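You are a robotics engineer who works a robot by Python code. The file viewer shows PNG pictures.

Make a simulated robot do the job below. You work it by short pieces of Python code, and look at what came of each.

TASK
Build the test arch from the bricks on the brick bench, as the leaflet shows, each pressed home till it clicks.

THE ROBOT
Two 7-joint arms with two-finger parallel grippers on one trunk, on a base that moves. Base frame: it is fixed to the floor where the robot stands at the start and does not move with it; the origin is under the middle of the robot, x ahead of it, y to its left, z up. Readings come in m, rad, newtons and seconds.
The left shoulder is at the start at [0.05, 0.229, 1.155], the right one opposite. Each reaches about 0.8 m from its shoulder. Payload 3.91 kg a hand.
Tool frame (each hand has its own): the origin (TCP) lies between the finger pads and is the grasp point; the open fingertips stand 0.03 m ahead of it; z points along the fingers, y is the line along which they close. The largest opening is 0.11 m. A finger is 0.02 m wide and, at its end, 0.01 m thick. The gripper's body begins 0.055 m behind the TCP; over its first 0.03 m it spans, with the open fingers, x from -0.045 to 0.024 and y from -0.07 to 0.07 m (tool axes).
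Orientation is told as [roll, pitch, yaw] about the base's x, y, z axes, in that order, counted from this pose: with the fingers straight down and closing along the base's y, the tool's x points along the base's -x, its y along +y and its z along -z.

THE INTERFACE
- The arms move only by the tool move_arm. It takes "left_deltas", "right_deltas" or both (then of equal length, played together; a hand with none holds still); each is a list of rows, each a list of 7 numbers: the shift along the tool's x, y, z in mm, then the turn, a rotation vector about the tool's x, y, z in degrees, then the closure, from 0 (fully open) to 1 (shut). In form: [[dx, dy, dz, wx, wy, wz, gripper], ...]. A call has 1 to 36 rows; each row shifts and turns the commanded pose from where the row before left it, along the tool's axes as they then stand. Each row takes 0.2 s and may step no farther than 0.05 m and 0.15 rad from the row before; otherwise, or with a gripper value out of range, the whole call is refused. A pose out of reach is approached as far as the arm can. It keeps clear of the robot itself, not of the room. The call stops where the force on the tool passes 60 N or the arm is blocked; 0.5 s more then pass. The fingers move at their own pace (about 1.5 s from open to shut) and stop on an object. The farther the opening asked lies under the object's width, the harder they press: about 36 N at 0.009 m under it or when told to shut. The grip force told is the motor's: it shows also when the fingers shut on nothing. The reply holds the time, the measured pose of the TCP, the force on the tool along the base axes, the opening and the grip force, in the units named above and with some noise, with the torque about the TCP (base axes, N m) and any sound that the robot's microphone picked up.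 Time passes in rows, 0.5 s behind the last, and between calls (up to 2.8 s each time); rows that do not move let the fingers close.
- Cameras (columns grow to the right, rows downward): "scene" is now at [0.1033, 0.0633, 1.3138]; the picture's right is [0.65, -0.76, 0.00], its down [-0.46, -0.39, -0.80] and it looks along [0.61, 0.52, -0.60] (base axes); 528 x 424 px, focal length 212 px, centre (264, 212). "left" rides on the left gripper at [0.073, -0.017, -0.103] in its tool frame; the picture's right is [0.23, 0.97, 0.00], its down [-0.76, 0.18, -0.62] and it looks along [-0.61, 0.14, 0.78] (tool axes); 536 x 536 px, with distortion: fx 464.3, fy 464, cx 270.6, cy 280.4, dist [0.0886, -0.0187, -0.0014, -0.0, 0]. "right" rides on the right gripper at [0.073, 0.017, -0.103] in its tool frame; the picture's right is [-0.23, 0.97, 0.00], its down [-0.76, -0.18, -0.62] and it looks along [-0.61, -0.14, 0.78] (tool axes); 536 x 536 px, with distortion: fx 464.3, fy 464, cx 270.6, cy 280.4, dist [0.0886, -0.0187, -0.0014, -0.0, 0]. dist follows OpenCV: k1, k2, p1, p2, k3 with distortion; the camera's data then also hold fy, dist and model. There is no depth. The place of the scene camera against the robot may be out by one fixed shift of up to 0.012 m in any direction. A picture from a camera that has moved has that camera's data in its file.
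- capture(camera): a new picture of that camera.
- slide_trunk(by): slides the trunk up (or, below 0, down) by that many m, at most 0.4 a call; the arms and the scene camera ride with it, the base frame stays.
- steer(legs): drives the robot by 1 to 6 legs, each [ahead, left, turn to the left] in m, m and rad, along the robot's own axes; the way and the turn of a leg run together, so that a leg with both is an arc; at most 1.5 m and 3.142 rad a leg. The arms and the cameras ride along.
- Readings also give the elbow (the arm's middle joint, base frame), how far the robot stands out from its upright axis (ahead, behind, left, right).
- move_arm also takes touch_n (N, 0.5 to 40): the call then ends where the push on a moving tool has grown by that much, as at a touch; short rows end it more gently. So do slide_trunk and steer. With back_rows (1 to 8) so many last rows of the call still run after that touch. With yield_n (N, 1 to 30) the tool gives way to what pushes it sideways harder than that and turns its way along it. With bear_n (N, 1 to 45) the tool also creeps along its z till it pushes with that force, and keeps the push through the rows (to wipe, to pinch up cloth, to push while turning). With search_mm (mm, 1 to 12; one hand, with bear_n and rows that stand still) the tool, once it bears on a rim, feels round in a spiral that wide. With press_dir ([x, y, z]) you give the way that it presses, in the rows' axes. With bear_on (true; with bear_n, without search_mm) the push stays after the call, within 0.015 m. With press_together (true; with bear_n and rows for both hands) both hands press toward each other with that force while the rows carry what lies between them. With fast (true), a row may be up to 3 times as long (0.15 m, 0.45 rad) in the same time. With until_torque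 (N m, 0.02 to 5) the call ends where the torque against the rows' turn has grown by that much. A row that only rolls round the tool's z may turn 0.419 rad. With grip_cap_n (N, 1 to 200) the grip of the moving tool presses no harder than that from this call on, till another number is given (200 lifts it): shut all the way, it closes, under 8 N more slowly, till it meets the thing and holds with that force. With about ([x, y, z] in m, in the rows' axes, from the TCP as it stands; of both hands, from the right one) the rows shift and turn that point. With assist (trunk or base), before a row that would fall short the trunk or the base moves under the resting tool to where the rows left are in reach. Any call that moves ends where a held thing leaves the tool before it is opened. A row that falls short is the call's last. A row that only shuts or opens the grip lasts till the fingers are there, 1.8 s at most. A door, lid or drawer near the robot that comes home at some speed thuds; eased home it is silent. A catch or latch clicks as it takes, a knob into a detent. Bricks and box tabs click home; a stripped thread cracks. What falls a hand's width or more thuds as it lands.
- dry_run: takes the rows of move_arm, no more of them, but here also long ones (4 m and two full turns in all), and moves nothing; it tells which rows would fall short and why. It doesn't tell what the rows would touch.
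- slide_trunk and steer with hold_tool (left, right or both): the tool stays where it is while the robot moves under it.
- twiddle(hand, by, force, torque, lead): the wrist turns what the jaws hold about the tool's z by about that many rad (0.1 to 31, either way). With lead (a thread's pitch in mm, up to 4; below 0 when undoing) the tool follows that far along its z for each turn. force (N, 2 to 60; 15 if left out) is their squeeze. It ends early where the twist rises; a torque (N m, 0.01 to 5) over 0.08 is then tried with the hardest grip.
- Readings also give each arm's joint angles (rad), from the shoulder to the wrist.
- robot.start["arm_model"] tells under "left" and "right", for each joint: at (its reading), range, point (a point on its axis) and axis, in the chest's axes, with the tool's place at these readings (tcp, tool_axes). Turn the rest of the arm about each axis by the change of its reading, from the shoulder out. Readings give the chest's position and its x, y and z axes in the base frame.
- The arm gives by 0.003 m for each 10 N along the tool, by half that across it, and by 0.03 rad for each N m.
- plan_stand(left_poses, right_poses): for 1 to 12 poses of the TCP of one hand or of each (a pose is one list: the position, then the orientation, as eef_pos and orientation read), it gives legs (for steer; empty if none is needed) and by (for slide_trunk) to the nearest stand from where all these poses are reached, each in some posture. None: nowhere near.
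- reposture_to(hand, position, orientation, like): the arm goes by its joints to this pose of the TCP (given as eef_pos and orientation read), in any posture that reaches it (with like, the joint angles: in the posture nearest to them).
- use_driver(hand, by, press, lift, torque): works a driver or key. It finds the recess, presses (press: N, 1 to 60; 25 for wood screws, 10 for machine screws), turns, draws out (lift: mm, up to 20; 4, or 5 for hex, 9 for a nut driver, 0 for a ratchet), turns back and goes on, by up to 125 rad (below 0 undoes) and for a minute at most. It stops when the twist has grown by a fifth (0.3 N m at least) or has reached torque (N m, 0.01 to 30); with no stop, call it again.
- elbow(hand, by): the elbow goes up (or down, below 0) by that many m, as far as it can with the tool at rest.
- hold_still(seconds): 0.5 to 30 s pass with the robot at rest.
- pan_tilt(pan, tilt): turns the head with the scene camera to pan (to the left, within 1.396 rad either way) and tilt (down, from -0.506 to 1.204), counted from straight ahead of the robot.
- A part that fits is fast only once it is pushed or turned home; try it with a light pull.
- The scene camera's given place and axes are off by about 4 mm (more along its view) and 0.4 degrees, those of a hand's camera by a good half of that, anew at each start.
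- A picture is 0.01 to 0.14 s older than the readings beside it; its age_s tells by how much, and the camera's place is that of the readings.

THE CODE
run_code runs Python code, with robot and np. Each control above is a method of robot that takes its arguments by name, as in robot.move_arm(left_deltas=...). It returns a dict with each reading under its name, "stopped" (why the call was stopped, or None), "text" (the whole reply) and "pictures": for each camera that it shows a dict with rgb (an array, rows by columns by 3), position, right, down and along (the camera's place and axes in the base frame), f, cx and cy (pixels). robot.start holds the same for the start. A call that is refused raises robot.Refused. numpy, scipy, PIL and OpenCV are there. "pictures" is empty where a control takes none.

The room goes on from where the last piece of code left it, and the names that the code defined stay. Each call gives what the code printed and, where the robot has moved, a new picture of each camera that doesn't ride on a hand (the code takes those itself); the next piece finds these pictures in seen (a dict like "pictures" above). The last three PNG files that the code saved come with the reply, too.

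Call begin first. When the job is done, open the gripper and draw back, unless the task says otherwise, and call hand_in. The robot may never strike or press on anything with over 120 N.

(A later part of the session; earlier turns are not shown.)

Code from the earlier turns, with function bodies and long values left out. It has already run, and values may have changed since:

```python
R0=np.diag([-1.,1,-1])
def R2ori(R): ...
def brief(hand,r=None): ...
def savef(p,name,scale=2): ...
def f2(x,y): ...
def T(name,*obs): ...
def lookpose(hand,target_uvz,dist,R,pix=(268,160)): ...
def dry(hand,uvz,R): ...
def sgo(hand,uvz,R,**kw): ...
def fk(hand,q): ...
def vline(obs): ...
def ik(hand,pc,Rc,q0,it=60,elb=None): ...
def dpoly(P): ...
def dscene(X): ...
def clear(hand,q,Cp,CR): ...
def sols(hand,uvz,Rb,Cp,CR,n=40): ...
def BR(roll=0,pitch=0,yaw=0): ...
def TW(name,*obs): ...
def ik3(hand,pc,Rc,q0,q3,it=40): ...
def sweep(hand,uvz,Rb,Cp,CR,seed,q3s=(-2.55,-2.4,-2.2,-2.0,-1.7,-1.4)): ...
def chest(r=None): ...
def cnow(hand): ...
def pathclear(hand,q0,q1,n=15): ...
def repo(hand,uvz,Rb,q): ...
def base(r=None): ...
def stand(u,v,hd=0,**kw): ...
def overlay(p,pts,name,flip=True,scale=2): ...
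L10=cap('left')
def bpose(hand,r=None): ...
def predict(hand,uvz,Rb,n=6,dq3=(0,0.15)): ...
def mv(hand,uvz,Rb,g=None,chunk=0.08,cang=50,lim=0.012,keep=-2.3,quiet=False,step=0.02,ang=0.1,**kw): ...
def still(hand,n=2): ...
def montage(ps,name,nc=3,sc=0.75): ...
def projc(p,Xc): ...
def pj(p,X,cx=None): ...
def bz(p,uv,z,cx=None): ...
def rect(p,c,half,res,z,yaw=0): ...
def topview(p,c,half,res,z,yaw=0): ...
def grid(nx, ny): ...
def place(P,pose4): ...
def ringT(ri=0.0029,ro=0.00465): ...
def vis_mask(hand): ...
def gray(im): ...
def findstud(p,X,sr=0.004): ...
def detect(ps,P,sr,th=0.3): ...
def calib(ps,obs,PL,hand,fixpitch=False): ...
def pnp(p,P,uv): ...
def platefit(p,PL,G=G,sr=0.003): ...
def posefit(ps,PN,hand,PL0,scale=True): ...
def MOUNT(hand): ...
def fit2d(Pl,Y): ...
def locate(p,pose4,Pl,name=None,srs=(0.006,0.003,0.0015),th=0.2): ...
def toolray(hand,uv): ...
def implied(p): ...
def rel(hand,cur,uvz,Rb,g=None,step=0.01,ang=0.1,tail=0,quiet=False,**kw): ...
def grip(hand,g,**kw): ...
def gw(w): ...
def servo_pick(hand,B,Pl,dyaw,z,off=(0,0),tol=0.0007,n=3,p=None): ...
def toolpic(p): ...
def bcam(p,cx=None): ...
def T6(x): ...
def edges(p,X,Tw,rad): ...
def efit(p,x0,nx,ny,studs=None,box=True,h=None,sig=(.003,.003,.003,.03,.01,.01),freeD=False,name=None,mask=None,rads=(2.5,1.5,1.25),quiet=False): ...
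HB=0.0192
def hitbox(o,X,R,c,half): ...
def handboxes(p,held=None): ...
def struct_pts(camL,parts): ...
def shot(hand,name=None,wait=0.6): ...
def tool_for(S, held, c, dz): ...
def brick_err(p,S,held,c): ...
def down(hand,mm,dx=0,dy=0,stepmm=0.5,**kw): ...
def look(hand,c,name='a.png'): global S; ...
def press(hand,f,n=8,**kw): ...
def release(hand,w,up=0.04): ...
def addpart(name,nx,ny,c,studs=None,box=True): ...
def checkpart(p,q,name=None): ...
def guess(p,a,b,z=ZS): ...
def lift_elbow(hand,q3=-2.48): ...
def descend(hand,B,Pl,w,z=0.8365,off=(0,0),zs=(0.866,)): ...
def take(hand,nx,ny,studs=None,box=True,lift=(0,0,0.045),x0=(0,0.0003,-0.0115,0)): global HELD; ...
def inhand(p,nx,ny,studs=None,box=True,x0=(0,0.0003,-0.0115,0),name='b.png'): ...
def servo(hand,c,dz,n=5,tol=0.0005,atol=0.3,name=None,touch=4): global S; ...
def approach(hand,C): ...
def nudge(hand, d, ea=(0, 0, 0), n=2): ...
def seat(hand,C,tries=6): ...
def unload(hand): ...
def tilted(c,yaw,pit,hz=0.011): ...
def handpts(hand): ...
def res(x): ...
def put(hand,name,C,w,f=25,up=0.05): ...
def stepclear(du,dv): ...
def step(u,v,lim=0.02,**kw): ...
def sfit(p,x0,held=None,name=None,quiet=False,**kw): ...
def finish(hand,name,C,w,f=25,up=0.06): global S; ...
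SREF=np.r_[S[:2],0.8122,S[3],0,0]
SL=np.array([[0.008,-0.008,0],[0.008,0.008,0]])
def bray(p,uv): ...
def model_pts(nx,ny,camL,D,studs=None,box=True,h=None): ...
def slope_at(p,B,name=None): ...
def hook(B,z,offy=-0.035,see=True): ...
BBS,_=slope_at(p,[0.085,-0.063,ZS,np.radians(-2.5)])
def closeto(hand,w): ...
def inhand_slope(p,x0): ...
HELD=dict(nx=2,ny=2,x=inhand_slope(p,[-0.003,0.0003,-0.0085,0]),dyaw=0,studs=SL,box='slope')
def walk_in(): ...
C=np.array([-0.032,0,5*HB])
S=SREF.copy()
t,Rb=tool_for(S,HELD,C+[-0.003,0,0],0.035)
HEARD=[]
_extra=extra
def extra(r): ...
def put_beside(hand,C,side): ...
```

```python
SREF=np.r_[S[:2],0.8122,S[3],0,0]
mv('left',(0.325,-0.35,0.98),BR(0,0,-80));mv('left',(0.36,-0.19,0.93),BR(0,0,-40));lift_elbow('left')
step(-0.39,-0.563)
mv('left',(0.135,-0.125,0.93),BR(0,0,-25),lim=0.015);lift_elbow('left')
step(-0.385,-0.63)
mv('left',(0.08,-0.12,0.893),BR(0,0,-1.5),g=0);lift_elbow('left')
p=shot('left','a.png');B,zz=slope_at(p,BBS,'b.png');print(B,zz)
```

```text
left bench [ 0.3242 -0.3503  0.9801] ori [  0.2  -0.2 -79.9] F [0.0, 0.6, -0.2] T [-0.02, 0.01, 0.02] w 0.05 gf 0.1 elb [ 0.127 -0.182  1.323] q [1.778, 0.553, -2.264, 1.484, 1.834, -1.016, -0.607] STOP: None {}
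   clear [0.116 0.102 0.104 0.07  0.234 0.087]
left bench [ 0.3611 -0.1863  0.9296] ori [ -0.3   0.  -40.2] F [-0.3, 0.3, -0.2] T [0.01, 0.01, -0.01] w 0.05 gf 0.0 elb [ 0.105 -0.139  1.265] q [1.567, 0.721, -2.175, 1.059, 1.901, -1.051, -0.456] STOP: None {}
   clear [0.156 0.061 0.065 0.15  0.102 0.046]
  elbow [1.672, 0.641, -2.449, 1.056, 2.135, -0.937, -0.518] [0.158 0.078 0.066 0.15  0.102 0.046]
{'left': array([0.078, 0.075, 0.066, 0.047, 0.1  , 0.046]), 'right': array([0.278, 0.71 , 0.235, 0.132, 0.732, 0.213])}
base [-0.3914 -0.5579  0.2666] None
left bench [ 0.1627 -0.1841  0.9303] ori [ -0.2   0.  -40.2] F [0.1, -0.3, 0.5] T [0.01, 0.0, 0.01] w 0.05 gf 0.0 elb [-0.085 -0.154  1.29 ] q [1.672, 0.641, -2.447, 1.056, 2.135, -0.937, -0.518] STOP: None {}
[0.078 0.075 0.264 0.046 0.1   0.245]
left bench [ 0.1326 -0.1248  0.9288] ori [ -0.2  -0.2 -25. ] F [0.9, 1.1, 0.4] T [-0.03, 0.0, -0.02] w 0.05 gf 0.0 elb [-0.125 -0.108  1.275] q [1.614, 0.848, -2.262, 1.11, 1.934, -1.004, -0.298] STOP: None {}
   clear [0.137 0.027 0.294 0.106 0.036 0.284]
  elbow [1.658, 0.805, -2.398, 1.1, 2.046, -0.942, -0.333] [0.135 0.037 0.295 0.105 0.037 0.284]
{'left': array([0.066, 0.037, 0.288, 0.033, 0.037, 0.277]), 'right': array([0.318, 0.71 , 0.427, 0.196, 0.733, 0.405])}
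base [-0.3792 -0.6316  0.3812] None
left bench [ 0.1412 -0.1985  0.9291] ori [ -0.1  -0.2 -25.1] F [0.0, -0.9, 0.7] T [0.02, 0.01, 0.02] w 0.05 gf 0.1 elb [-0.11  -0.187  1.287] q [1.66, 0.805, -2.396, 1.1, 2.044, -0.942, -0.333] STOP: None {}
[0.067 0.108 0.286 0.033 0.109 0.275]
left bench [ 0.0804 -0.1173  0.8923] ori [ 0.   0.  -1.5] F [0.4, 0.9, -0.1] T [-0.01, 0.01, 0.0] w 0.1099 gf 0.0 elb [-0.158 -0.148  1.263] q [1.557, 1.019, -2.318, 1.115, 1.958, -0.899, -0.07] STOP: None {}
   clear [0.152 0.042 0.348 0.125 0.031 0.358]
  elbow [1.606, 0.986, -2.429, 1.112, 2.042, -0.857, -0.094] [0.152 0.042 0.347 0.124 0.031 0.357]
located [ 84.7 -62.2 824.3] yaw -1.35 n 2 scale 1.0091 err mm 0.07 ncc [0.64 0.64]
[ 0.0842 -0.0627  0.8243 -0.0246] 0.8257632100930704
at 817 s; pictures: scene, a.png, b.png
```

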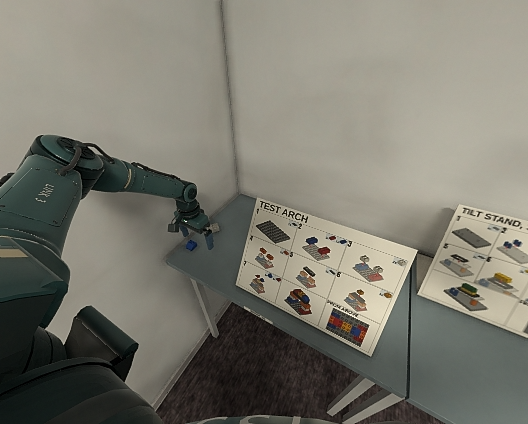

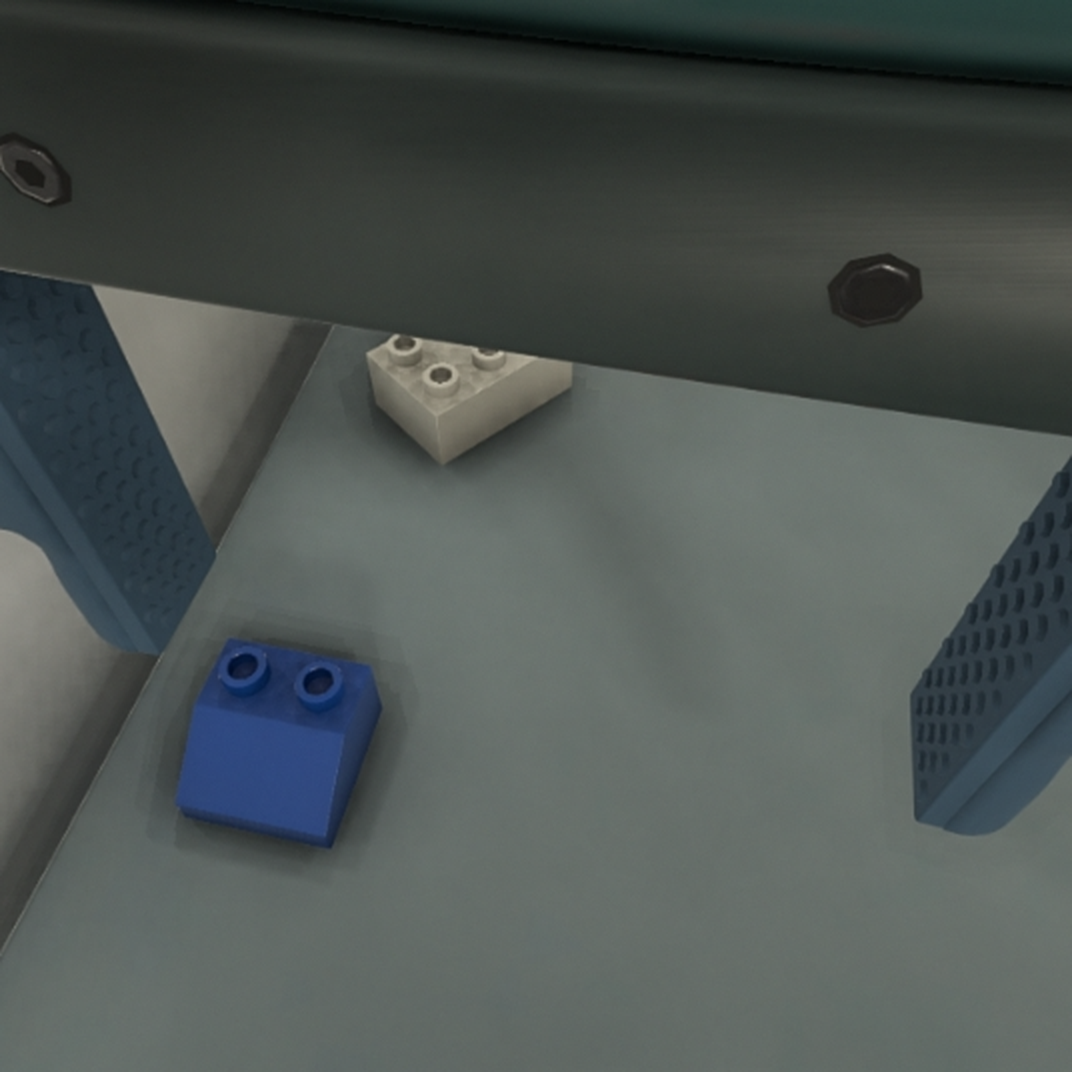

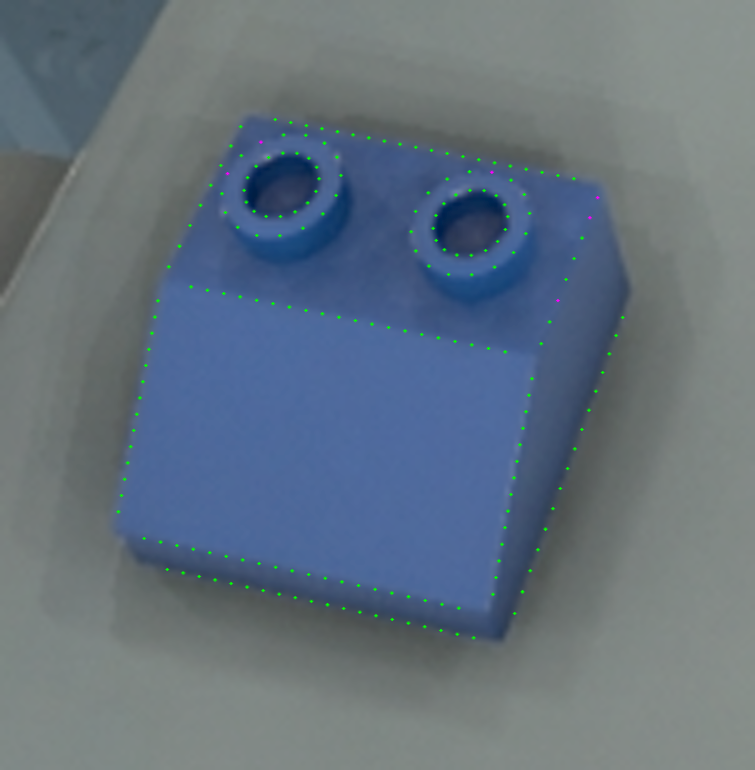

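```python
B=hook(B,0.875,-0.040);B=hook(B,0.861)
p=shot('left');B,zz=slope_at(p,B);t,Rt=implied(p);rel_=(B[:3]-t)@(Rt@R0)*1000;print('brick in hand frame',rel_)
B=hook(B,0.834)
closeto('left',0.075);closeto('left',0.042);p=shot('left','a.png')
```

```text
located [ 84.8 -62.3 824.3] yaw -1.33 n 2 scale 1.0088 err mm 0.07 ncc [0.63 0.63]
move [  2.8  14.  -17.7] pred [0.153 0.028 0.344 0.127 0.017 0.354]
left bench [ 0.0835 -0.1051  0.874 ] ori [ 0.  -0.1 -1.6] F [0.3, 0.0, -0.6] T [-0.01, -0.02, 0.02] w 0.1099 gf 0.0 elb [-0.16  -0.147  1.238] q [1.405, 1.009, -2.145, 1.002, 1.925, -0.929, -0.133] STOP: None {}
located [ 85.1 -64.4 824.3] yaw -1.41 n 2 scale 1.003 err mm 0.02 ncc [0.64 0.62]
move [  0.3   6.1 -12.2] pred [0.16  0.024 0.343 0.138 0.013 0.353]
left bench [ 0.0826 -0.0978  0.8645] ori [ 0.  -0.1 -1.5] F [-0.4, 0.0, 0.0] T [0.05, -0.02, -0.01] w 0.1099 gf 0.1 elb [-0.152 -0.154  1.228] q [1.358, 0.986, -2.124, 0.932, 1.958, -0.923, -0.182] STOP: None {}
located [ 84.4 -64.1 824.3] yaw -1.31 n 2 scale 1.0078 err mm 0.06 ncc [0.62 0.61]
brick in hand frame [ -0.8672  33.9713 -39.4317]
located [ 84.5 -64.  824.3] yaw -1.26 n 2 scale 1.0091 err mm 0.07 ncc [0.62 0.62]
move [ -0.7  -1.1 -29.6] pred [0.16  0.023 0.344 0.143 0.012 0.354]
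left bench [ 0.0834 -0.0993  0.8329] ori [-0.1 -0.1 -0.9] F [0.8, -0.1, -0.4] T [0.01, 0.02, -0.02] w 0.1099 gf 0.1 elb [-0.147 -0.165  1.206] q [1.251, 0.925, -2.082, 0.826, 2.002, -0.888, -0.227] STOP: None {}
left bench [ 0.0835 -0.0994  0.8329] ori [-0.2 -0.1 -0.9] F [-0.2, -0.6, -0.6] T [-0.02, 0.0, 0.01] w 0.075 gf 0.0 elb [-0.146 -0.165  1.204] q [1.251, 0.923, -2.08, 0.824, 2.004, -0.888, -0.227] STOP: None {}
left bench [ 0.0835 -0.0994  0.8329] ori [-0.2 -0.1 -0.9] F [0.7, -0.3, 0.0] T [-0.01, 0.02, 0.0] w 0.042 gf 0.0 elb [-0.146 -0.165  1.204] q [1.25, 0.923, -2.08, 0.824, 2.004, -0.888, -0.227] STOP: None {}
at 829 s; pictures: scene, a.png
```

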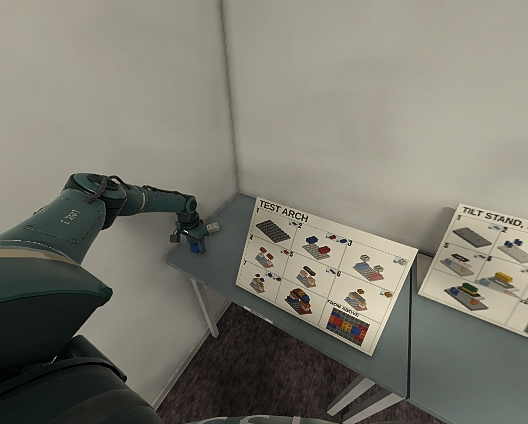

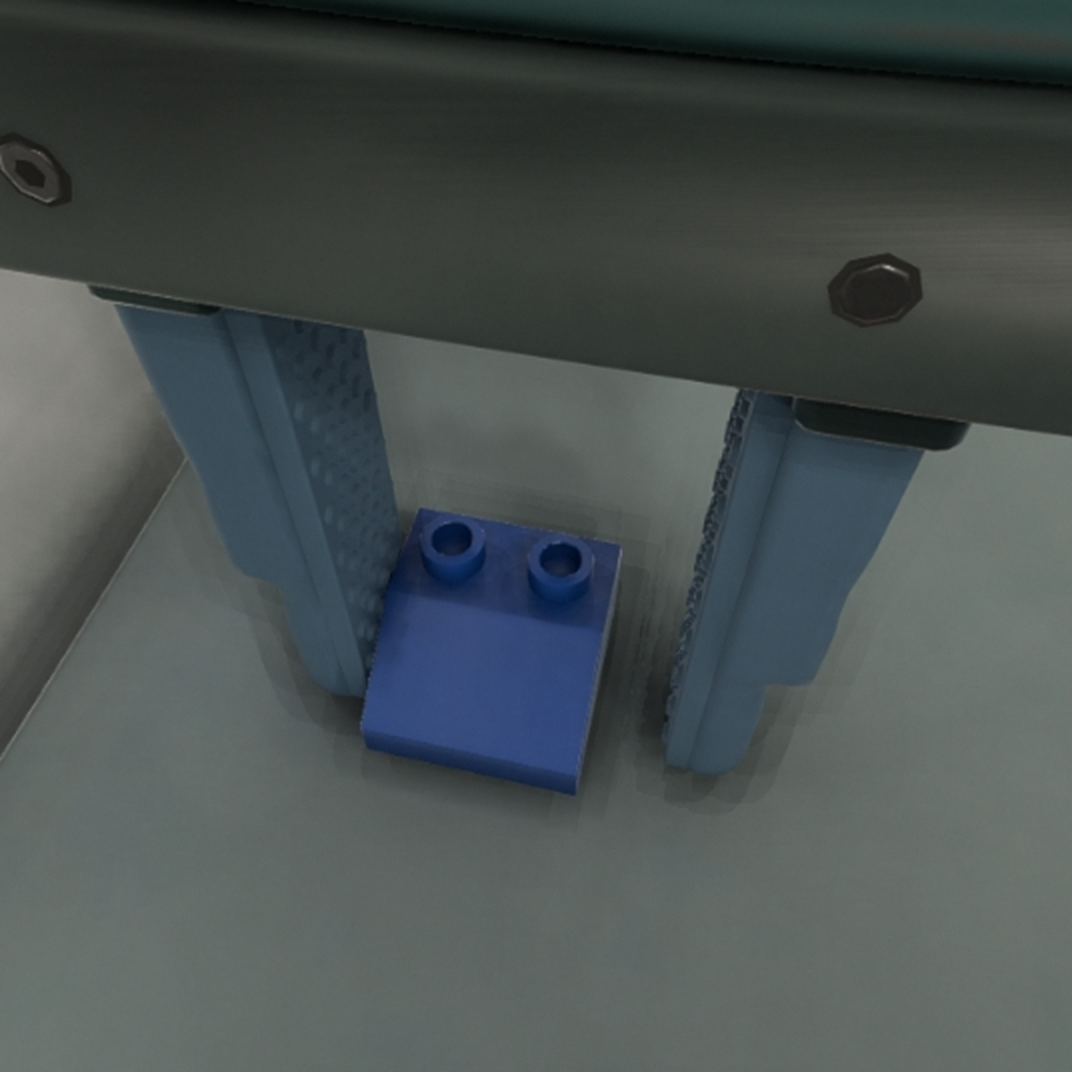

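```python
closeto('left',0.028);r=grip('left',1.0)
cur=bpose('left');r=rel('left',cur,cur[0]+[0.0,-0.025,0.05],cur[1],step=0.005);extra(r)
p=shot('left');HELD=dict(nx=2,ny=2,x=inhand_slope(p,[0,0.0003,-0.008,0]),dyaw=np.pi,studs=SL,box='slope')
walk_in()
C=np.array([0.032,0,5*HB]);S=SREF.copy();t,Rb=tool_for(S,HELD,C+[0.003,0,0],0.035);print(t,np.degrees(R2ori(Rb)))
mv('left',(0.35,-0.24,0.96),BR(0,0,20));mv('left',(0.335,-0.35,0.985),BR(0,0,75));mv('left',t+[0,0,0.025],Rb);lift_elbow('left');mv('left',t,Rb)
p,e,ea=look('left',C)
```

```text
left bench [ 0.0835 -0.0994  0.8329] ori [-0.2 -0.1 -0.9] F [0.3, 0.7, 0.3] T [0.0, 0.05, -0.04] w 0.0311 gf 11.2 elb [-0.146 -0.165  1.204] q [1.251, 0.923, -2.08, 0.824, 2.004, -0.888, -0.227] STOP: None {}
left bench [ 0.0835 -0.0994  0.8329] ori [-0.2 -0.1 -0.9] F [-0.7, 0.5, 0.8] T [0.0, 0.02, -0.03] w 0.0307 gf 34.5 elb [-0.146 -0.165  1.204] q [1.25, 0.923, -2.08, 0.824, 2.004, -0.888, -0.227] STOP: None {}
left bench [ 0.0827 -0.1235  0.8856] ori [-0.1 -0.1 -0.9] F [-0.6, -1.0, 0.1] T [-0.01, 0.01, 0.01] w 0.0307 gf 35.3 elb [-0.165 -0.143  1.242] q [1.438, 1.04, -2.121, 1.108, 1.838, -0.951, -0.023] STOP: None {}
located [-0.2  0.3 -8. ] yaw 0.01 n 2 scale 0.9919 err mm 0.07 ncc [0.29 0.46]
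efit [-0.12  0.31 -7.99] [-0.05  0.   -0.  ] n 61 / 64 rms 0.32 {}
efit [ 0.16  0.4  -8.24] [-0.31  0.    0.  ] n 168 / 188 rms 0.38 {}
efit [ 0.2   0.38 -8.28] [-0.2   0.27  0.08] n 168 / 188 rms 0.37 {}
left bench [ 0.1336 -0.1949  0.9302] ori [ -0.1  -0.1 -29.9] F [-0.1, -0.2, 0.5] T [0.01, -0.03, 0.04] w 0.0307 gf 35.9 elb [-0.127 -0.172  1.263] q [1.543, 0.901, -2.124, 1.133, 1.826, -1.045, -0.36] STOP: None {}
   clear [0.072 0.09  0.293 0.036 0.106 0.278]
  elbow [1.684, 0.824, -2.421, 1.133, 2.042, -0.934, -0.412] [0.071 0.105 0.293 0.035 0.107 0.279]
{'left': array([0.071, 0.038, 0.224, 0.035, 0.04 , 0.21 ]), 'right': array([0.292, 0.716, 0.358, 0.152, 0.738, 0.336])}
base [-0.3126 -0.5694  0.2094] None
left bench [ 0.2009 -0.1282  0.9309] ori [ -0.1  -0.2 -29.8] F [-0.5, 0.4, 0.0] T [-0.02, -0.01, 0.0] w 0.0307 gf 35.0 elb [-0.048 -0.116  1.293] q [1.684, 0.826, -2.419, 1.133, 2.042, -0.935, -0.41] STOP: None {}
[0.135 0.036 0.226 0.109 0.039 0.213]
{'left': array([0.135, 0.03 , 0.102, 0.109, 0.033, 0.088]), 'right': array([0.277, 0.708, 0.235, 0.132, 0.731, 0.213])}
base [-0.1893 -0.56    0.6104] None
left bench [ 0.3249 -0.1204  0.9301] ori [ -0.1  -0.1 -29.8] F [0.4, -0.3, -0.3] T [0.02, 0.02, 0.03] w 0.0307 gf 34.7 elb [ 0.08  -0.111  1.292] q [1.684, 0.824, -2.419, 1.133, 2.042, -0.935, -0.41] STOP: None {}
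[0.187 0.031 0.102 0.171 0.033 0.088]
[ 0.3084 -0.51    0.9514] [ 0.      0.     82.8763]
left bench [ 0.3509 -0.2402  0.9597] ori [ 0.1  0.1 19.9] F [-0.6, 0.2, 0.5] T [0.02, 0.02, 0.02] w 0.0307 gf 34.8 elb [ 0.1   -0.137  1.285] q [1.635, 0.717, -2.14, 1.257, 1.799, -1.093, 0.81] STOP: None {}
   clear [0.143 0.057 0.077 0.078 0.143 0.071]
left bench [ 0.3345 -0.3525  0.9842] ori [-0.2  0.1 75.2] F [0.2, -0.6, 0.3] T [0.01, -0.01, 0.0] w 0.0307 gf 35.5 elb [ 0.124 -0.179  1.309] q [1.735, 0.559, -2.166, 1.429, 1.803, -1.091, 2.079] STOP: None {}
   clear [0.13  0.098 0.092 0.082 0.274 0.072]
left bench [ 0.3104 -0.5121  0.9749] ori [ 0.1 -0.1 82.5] F [0.0, 0.0, -0.3] T [0.0, 0.0, -0.05] w 0.0307 gf 35.2 elb [ 0.165 -0.293  1.315] q [1.707, 0.164, -2.183, 1.351, 1.868, -1.038, 2.494] STOP: None {}
   clear [0.104 0.214 0.116 0.058 0.443 0.101]
  elbow [1.876, 0.017, -2.475, 1.358, 2.222, -0.843, 2.367] [0.103 0.25  0.117 0.058 0.443 0.102]
left bench [ 0.309  -0.509   0.9513] ori [ 0.2 -0.1 82.9] F [-0.9, 0.5, -0.3] T [-0.04, 0.01, 0.0] w 0.0307 gf 35.3 elb [ 0.164 -0.331  1.334] q [1.792, 0.035, -2.447, 1.33, 2.129, -0.836, 2.41] STOP: None {}
   clear [0.089 0.251 0.118 0.056 0.442 0.104]
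  brick err [ 2.01  0.22 34.59] [-0.02 -0.    0.1 ] fit [ 923.   1013.      0.38] S [ 313.2 -475.5  812.6] -97.49 F [0.9, 0.1, 0.6]
at 859 s; pictures: scene, b.png, a.png
```

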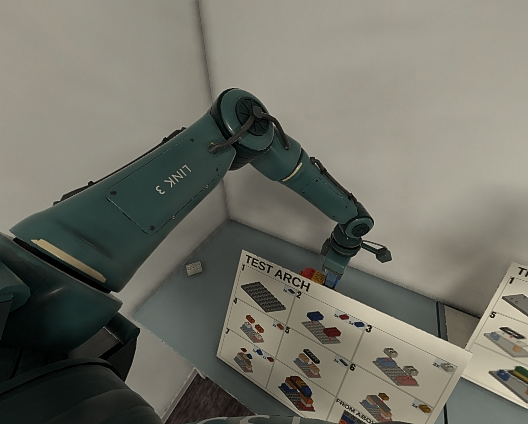

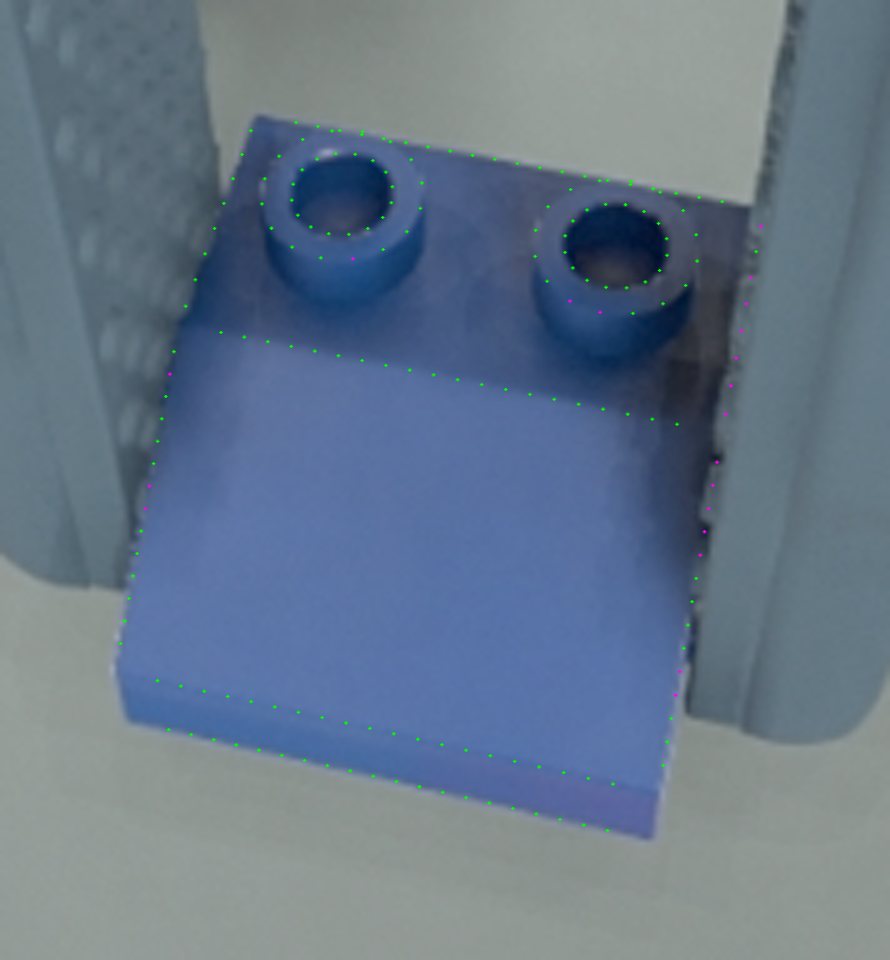

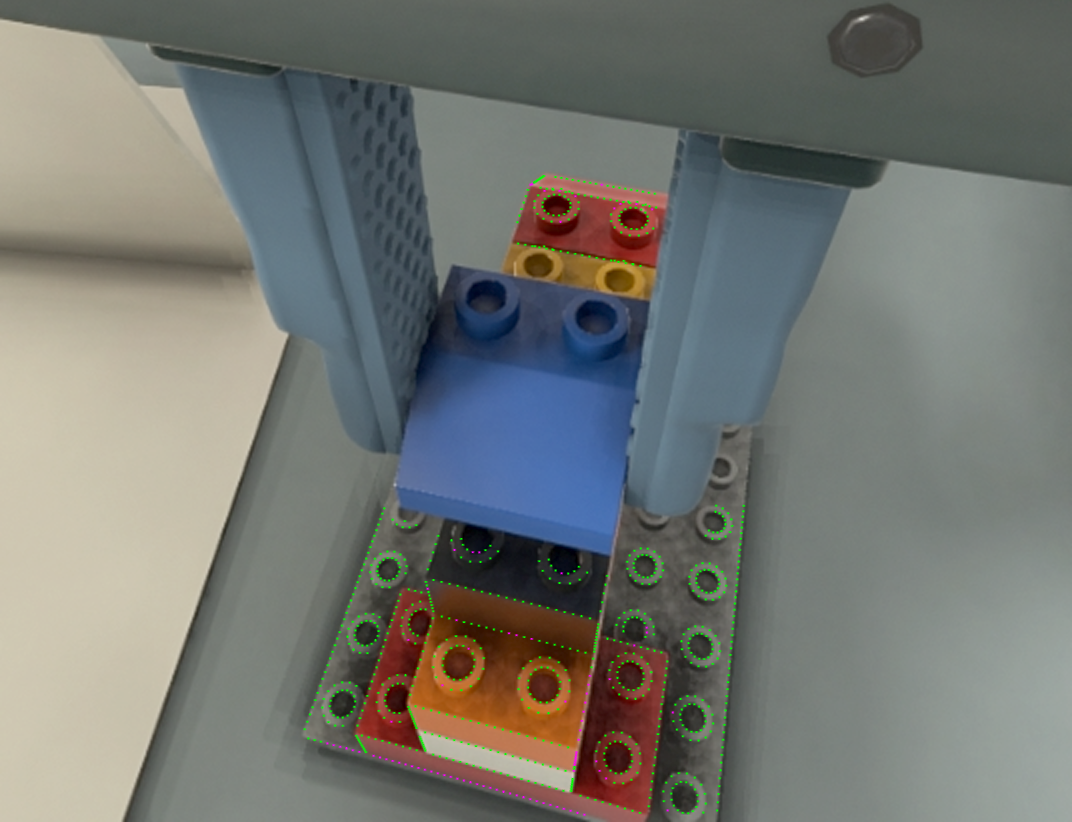

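```python
HELD['x'][:4]=[0.00005,0.00035,-0.0081,np.radians(-0.15)]
ok=put_beside('left',C,+1)
```

```text
brick err [-0.33  0.28 34.78] [-0.02 -0.02  0.25] fit [ 925.   1011.      0.39] S [ 313.2 -475.6  812.6] -97.49 cl 0.057
  brick err [-1.12  0.6  23.68] [0.31 0.29 0.26] fit [ 961.   1041.      0.42] S [ 311.1 -475.7  812.9] -97.5 cl 0.059
  brick err [-0.55  0.65 23.72] [0.3  0.29 0.27] fit [ 960.   1042.      0.41] S [ 311.1 -475.7  812.9] -97.52 cl 0.059
  brick err [-0.33  0.28 14.79] [-0.02  0.06  0.22] fit [ 937.   1006.      0.39] S [ 311.9 -475.6  812.9] -97.47 cl 0.062
  brick err [ 0.74  0.28 14.82] [-0.02  0.07  0.21] fit [ 939.   1006.      0.39] S [ 311.9 -475.6  812.9] -97.48 cl 0.062
  brick err [-1.24  0.02  7.32] [-0.01  0.04 -0.31] fit [906.  946.    0.4] S [ 311.6 -475.   811.1] -97.4 cl 0.065
  brick err [0.45 0.17 7.29] [-0.05 -0.17 -0.02] fit [867.  911.    0.4] S [ 312.9 -474.7  812.6] -97.49 cl 0.064
  brick err [1.55 0.33 7.43] [-0.07 -0.18 -0.02] fit [865.   907.     0.39] S [ 313.  -474.7  812.7] -97.51 F [0.0, 0.9, 0.2]
  brick err [0.12 0.49 5.41] [-0.05 -0.17 -0.02] fit [879.   923.     0.39] S [ 312.5 -475.1  812.3] -97.46 F [0.1, -0.4, -0.5]
  brick err [-0.4  -0.03  2.81] [ 0.02 -0.17  0.08] fit [867.   908.     0.39] S [ 312.3 -473.7  812.2] -97.57 F [1.1, 0.8, 2.3]
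seated True []
at 870 s; pictures: scene, a.png
```

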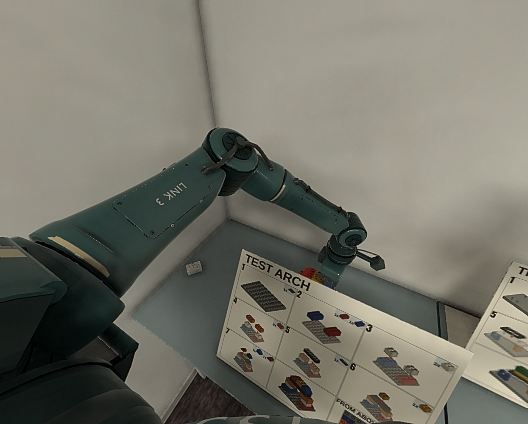

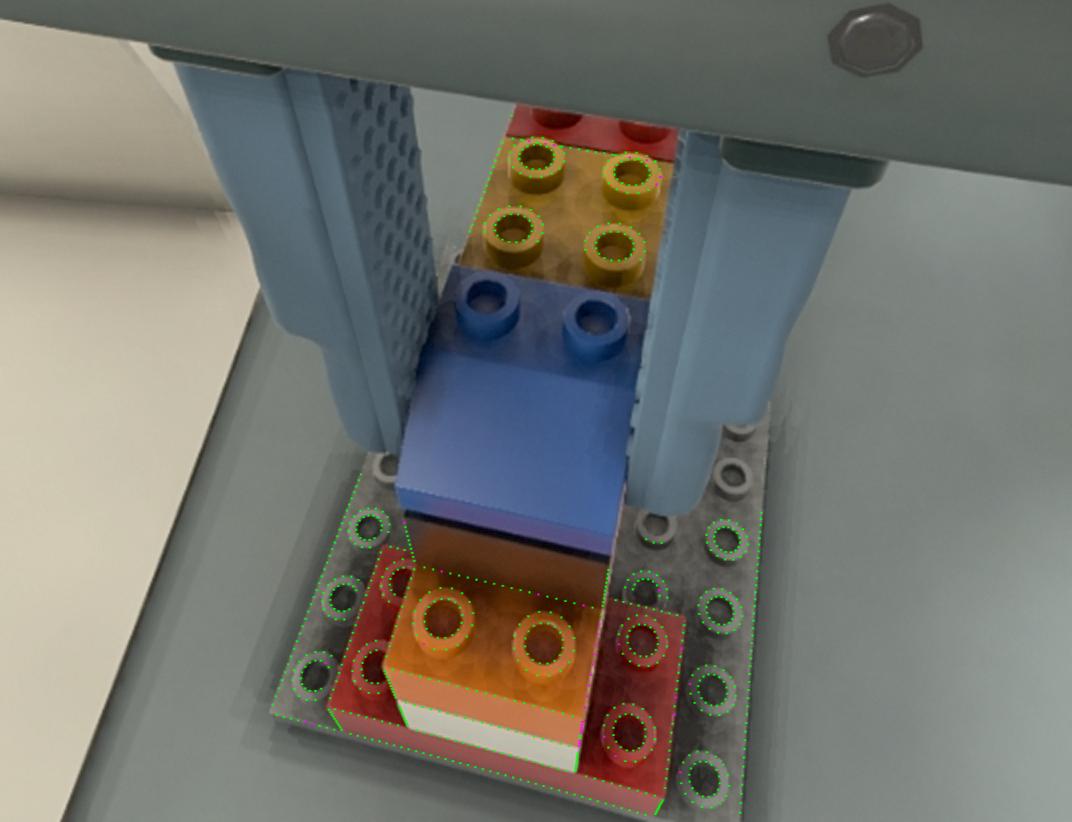

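```python
HELD['studs']=SL*[-1,1,1];HELD['box']='slope-'
finish('left','blueslope',C,0.05,f=22,up=0.05)
```

```text
left bench [ 0.3098 -0.5069  0.9168] ori [ 0.   0.1 82.7] F [-4.7, 2.4, 20.6] T [0.08, 0.17, 0.0] w 0.0307 gf 35.3 elb [ 0.167 -0.303  1.273] q [1.597, 0.129, -2.239, 1.265, 1.836, -0.953, 2.477] STOP: None {'heard': 'click'}
   >> heard: click
  brick err [-0.36  0.   -0.41] [ 0.06 -0.16  0.08] fit [866.  908.    0.4] S [ 311.8 -476.   812. ] -97.51 F [-5.5, 2.0, 20.5]
  Fz 20.6
  Fz 8.1
  Fz 6.4
  Fz 0.5
left bench [ 0.3103 -0.5082  0.9165] ori [ 0.   0.1 82.7] F [1.2, 0.0, 0.4] T [-0.01, -0.04, 0.04] w 0.0499 gf 0.0 elb [ 0.169 -0.295  1.268] q [1.557, 0.154, -2.176, 1.265, 1.763, -0.99, 2.494] STOP: None {}
left bench [ 0.3082 -0.5075  0.9656] ori [ 0.   0.1 82.7] F [-0.1, 0.3, 0.5] T [-0.02, -0.02, 0.02] w 0.0499 gf 0.1 elb [ 0.167 -0.287  1.298] q [1.648, 0.197, -2.128, 1.353, 1.785, -1.061, 2.515] STOP: None {}
sfit [ 312.47 -475.96  813.18] [-97.52  -0.07   0.09] [1467.  1618.     0.4]
blueslope offset mm [-0.01 -0.01 -0.35] deg [ 0.03  0.07 -0.12]
at 881 s; pictures: scene, a.png
```

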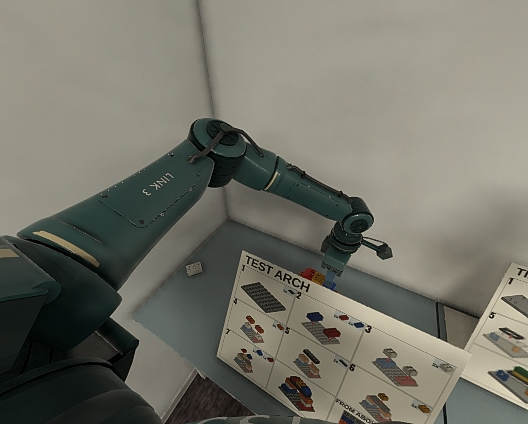

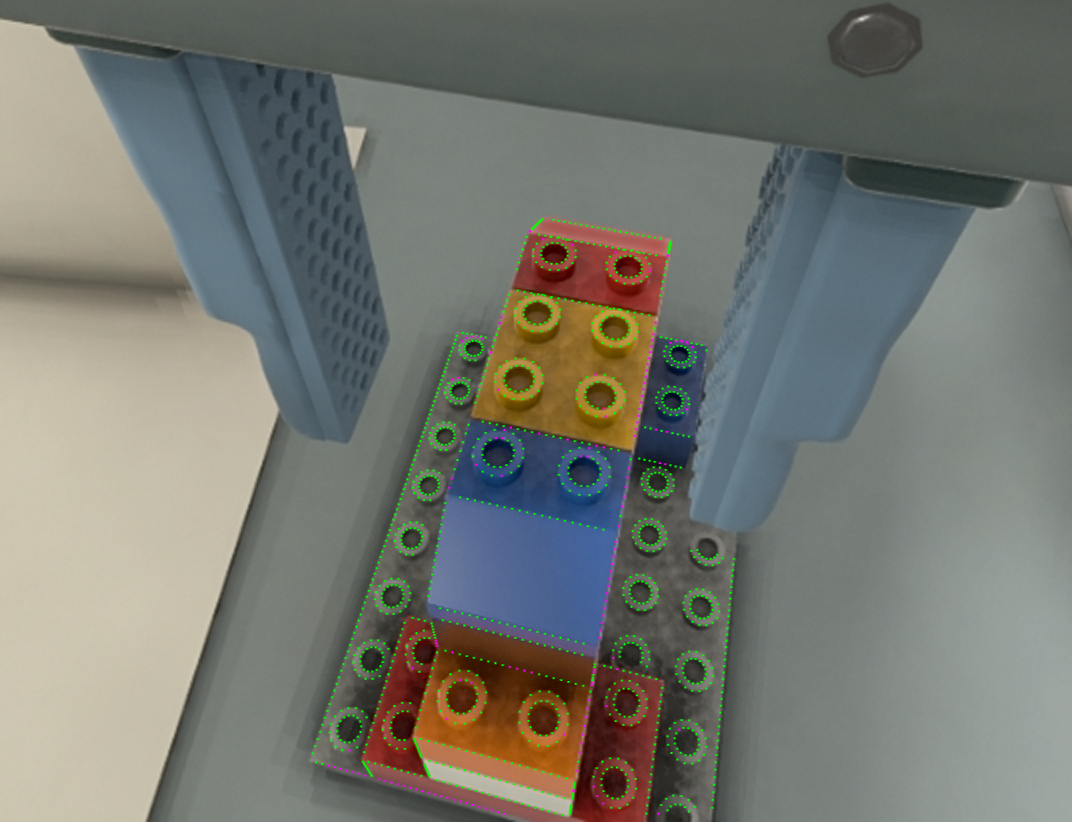

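```python
mv('left',(0.315,-0.51,1.0),BR(0,0,80),g=0);mv('left',(0.305,-0.52,0.985),BR(0,0,45))
pa=shot('left')
mv('left',(0.335,-0.46,1.0),BR(0,0,20));mv('left',(0.335,-0.44,1.0),BR(0,0,-60));mv('left',(0.355,-0.45,0.975),BR(0,0,-150));mv('left',(0.335,-0.47,0.965),BR(0,-10,-180))
pb=shot('left');montage([pa,pb],'a.png',nc=2,sc=1.3)
S=sfit(pb,S,None,name='b.png')
```

```text
left bench [ 0.3157 -0.5108  0.9987] ori [ 0.1  0.1 80. ] F [-0.7, -0.6, 0.0] T [-0.03, 0.0, 0.02] w 0.1103 gf 0.0 elb [ 0.164 -0.293  1.333] q [1.772, 0.161, -2.204, 1.356, 1.939, -1.049, 2.419] STOP: None {}
   clear [0.123 0.214 0.111 0.063 0.438 0.095]
left bench [ 0.3044 -0.5194  0.9868] ori [ 0.1 -0.1 45. ] F [-0.5, -0.3, -0.2] T [0.0, 0.01, 0.0] w 0.1103 gf 0.1 elb [ 0.164 -0.296  1.323] q [1.731, 0.155, -2.175, 1.375, 1.876, -1.049, 1.868] STOP: None {}
   clear [0.107 0.218 0.122 0.059 0.424 0.1  ]
left bench [ 0.3354 -0.4603  0.9991] ori [-0.1  0.1 19.6] F [0.7, 0.6, 0.6] T [-0.03, 0.0, -0.03] w 0.1103 gf 0.1 elb [ 0.156 -0.254  1.317] q [1.738, 0.29, -2.143, 1.34, 1.876, -1.108, 1.265] STOP: None {}
   clear [0.139 0.176 0.09  0.07  0.366 0.084]
left bench [ 0.3356 -0.4405  0.9998] ori [ -0.1   0.1 -60.1] F [-0.4, 0.4, 0.4] T [0.0, 0.01, 0.01] w 0.1103 gf 0.0 elb [ 0.155 -0.237  1.32 ] q [1.742, 0.34, -2.154, 1.365, 1.866, -1.101, -0.148] STOP: None {}
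   clear [0.139 0.162 0.091 0.083 0.339 0.068]
left bench [ 0.3555 -0.4519  0.9744] ori [  -0.3    0.1 -150. ] F [0.7, 0.1, -0.1] T [-0.01, -0.04, -0.01] w 0.1103 gf 0.1 elb [ 0.161 -0.261  1.292] q [1.635, 0.272, -2.112, 1.204, 1.834, -1.117, -1.77] STOP: None {}
   clear [0.133 0.182 0.071 0.102 0.354 0.044]
left bench [ 0.3355 -0.4701  0.966 ] ori [   0.3   -9.7 -180.4] F [0.0, 0.7, -0.6] T [0.01, -0.02, -0.01] w 0.1103 gf 0.1 elb [ 0.163 -0.284  1.28 ] q [1.578, 0.197, -2.089, 1.075, 1.974, -1.241, -2.389] STOP: None {}
   clear [0.126 0.206 0.059 0.126 0.385 0.026]
sfit [ 311.88 -477.05  812.57] [-97.52  -0.03  -0.04] [1459.   1532.      0.34]
at 903 s; pictures: scene, a.png, b.png
```

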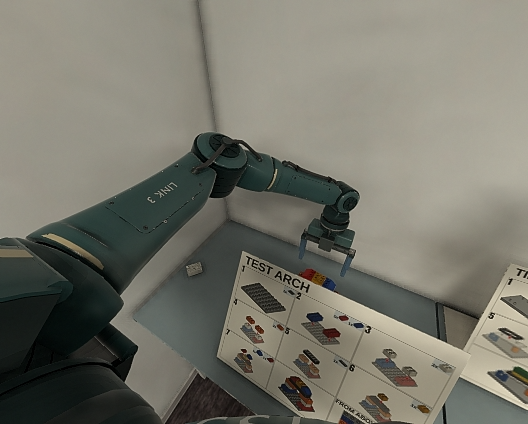

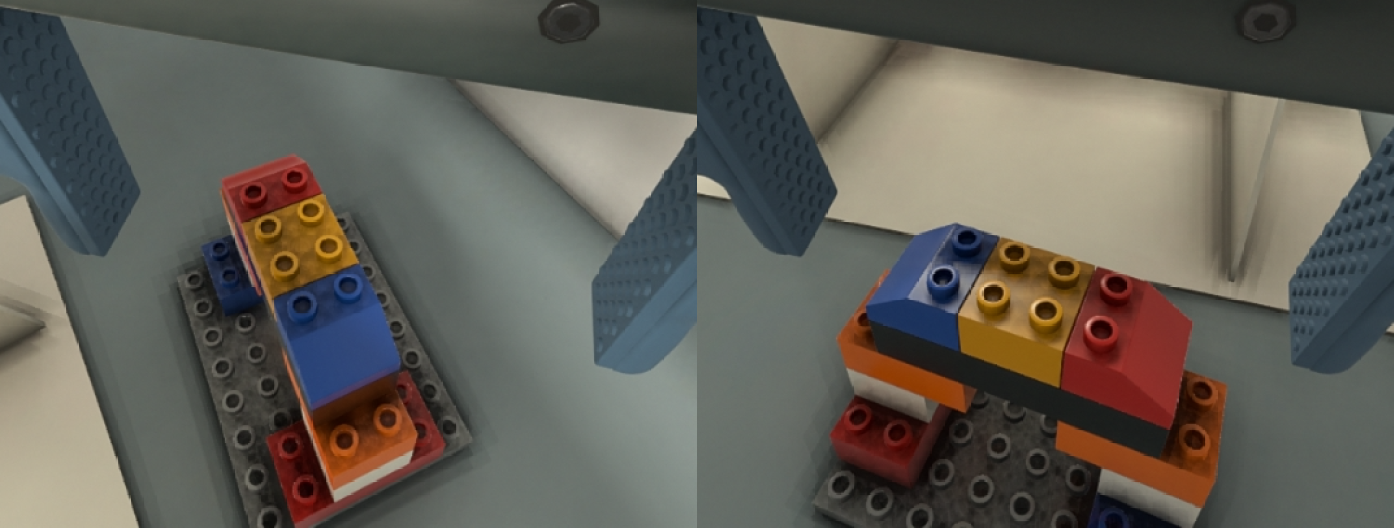

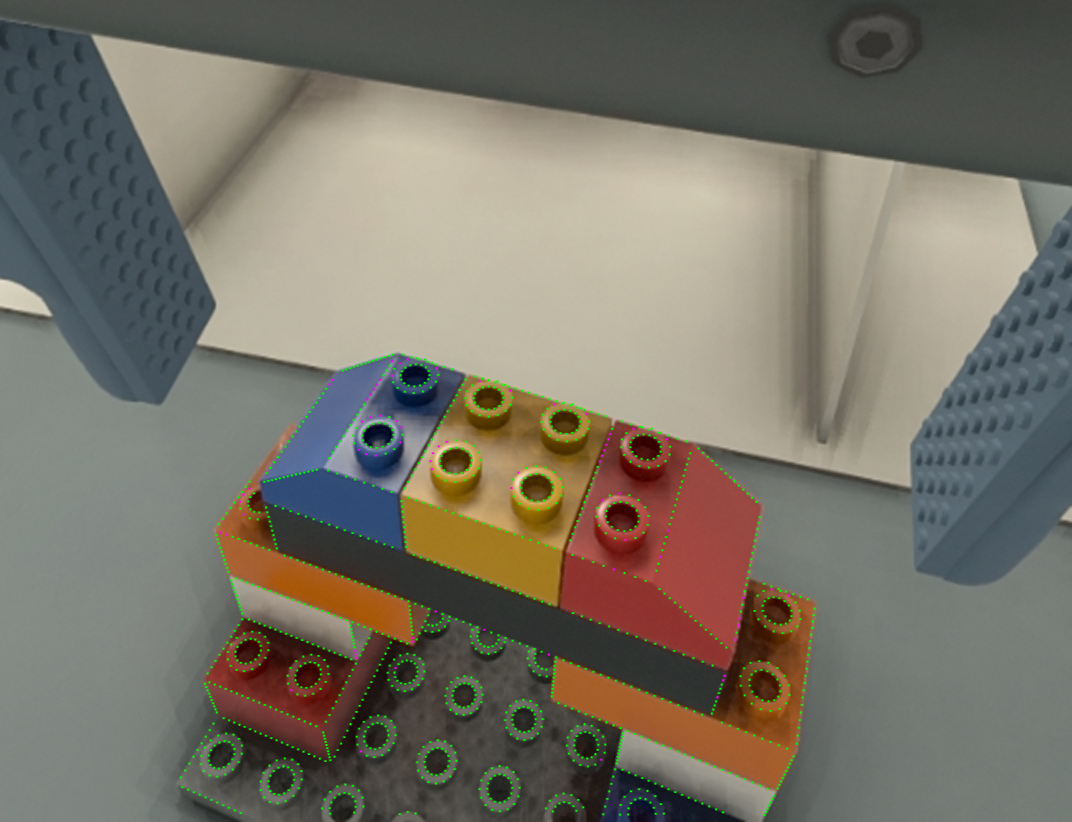

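```python
mv('left',(0.34,-0.45,1.05),BR(0,0,-120));mv('left',(0.32,-0.44,1.19),BR(0,0,-70));mv('left',(0.29,-0.42,1.21),BR(0,8,-10))
grip('right',0.0)
pf=shot('left')
step(-0.36,-0.60)
pg2=shot('left')
overlay(pg2,[(0.174,-0.314,1.0706),(0.1935,-0.0815,0.824),(0.0257,-0.3169,0.8)],'b.png');savef(pf,'a.png')
print('leaflet foot corner before', bz(L10,f2(858,956),0.8))
brief('left');brief('right')
```

```text
left bench [ 0.3434 -0.4491  1.0492] ori [   0.1    0.1 -119.8] F [0.3, -0.4, -0.5] T [0.0, 0.0, 0.01] w 0.1103 gf 0.1 elb [ 0.149 -0.25   1.358] q [1.866, 0.304, -2.192, 1.358, 1.993, -1.14, -1.227] STOP: None {}
   clear [0.178 0.171 0.084 0.089 0.329 0.072]
left bench [ 0.3211 -0.4375  1.1896] ori [ -0.4   0.  -69.6] F [0.3, 0.2, -0.7] T [-0.03, 0.01, -0.01] w 0.1103 gf 0.0 elb [ 0.109 -0.233  1.436] q [2.15, 0.37, -2.152, 1.426, 2.173, -1.354, -0.396] STOP: None {}
   clear [0.276 0.153 0.103 0.126 0.327 0.082]
left bench [ 0.29   -0.4202  1.2087] ori [ 0.   8.4 -9.9] F [0.3, 0.1, -0.8] T [0.01, 0.02, 0.04] w 0.1103 gf 0.1 elb [ 0.099 -0.223  1.446] q [2.19, 0.407, -2.152, 1.449, 2.267, -1.501, 0.621] STOP: None {}
   clear [0.282 0.141 0.109 0.146 0.333 0.125]
right bench [ 0.1915 -0.8458  1.2013] ori [  0.1   0.1 -49.7] F [-0.3, 0.4, 0.0] T [0.0, 0.0, 0.02] w 0.1101 gf 0.0 elb [-0.024 -1.055  1.396] q [2.44, 1.086, -2.231, 2.044, -1.178, 1.529, -1.443] STOP: None {}
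{'left': array([0.266, 0.142, 0.11 , 0.107, 0.333, 0.125]), 'right': array([0.279, 0.709, 0.236, 0.128, 0.731, 0.214])}
base [-0.3594 -0.5999  0.725 ] None
left bench [ 0.1207 -0.4606  1.2099] ori [ 0.1  8.4 -9.8] F [-0.2, 0.2, -1.0] T [-0.02, 0.03, -0.01] w 0.1103 gf 0.0 elb [-0.068 -0.261  1.443] q [2.192, 0.407, -2.152, 1.449, 2.265, -1.499, 0.621] STOP: None {}
[0.265 0.182 0.278 0.112 0.373 0.294]
leaflet foot corner before [ 0.2221 -0.7312  0.8   ]
left bench [ 0.1207 -0.4601  1.211 ] ori [ 0.1  8.4 -9.8] F [0.0, 0.3, 0.0] T [0.0, -0.01, -0.01] w 0.1103 gf 0.1 elb [-0.068 -0.261  1.443] q [2.192, 0.407, -2.152, 1.449, 2.265, -1.499, 0.621] STOP: None {}
right bench [ 0.0207 -0.8879  1.2014] ori [  0.1   0.1 -49.6] F [0.1, 0.3, -0.5] T [0.0, 0.01, 0.01] w 0.1101 gf 0.0 elb [-0.194 -1.095  1.395] q [2.44, 1.086, -2.231, 2.044, -1.178, 1.529, -1.443] STOP: None {}
at 922 s; pictures: scene, b.png, a.png
```

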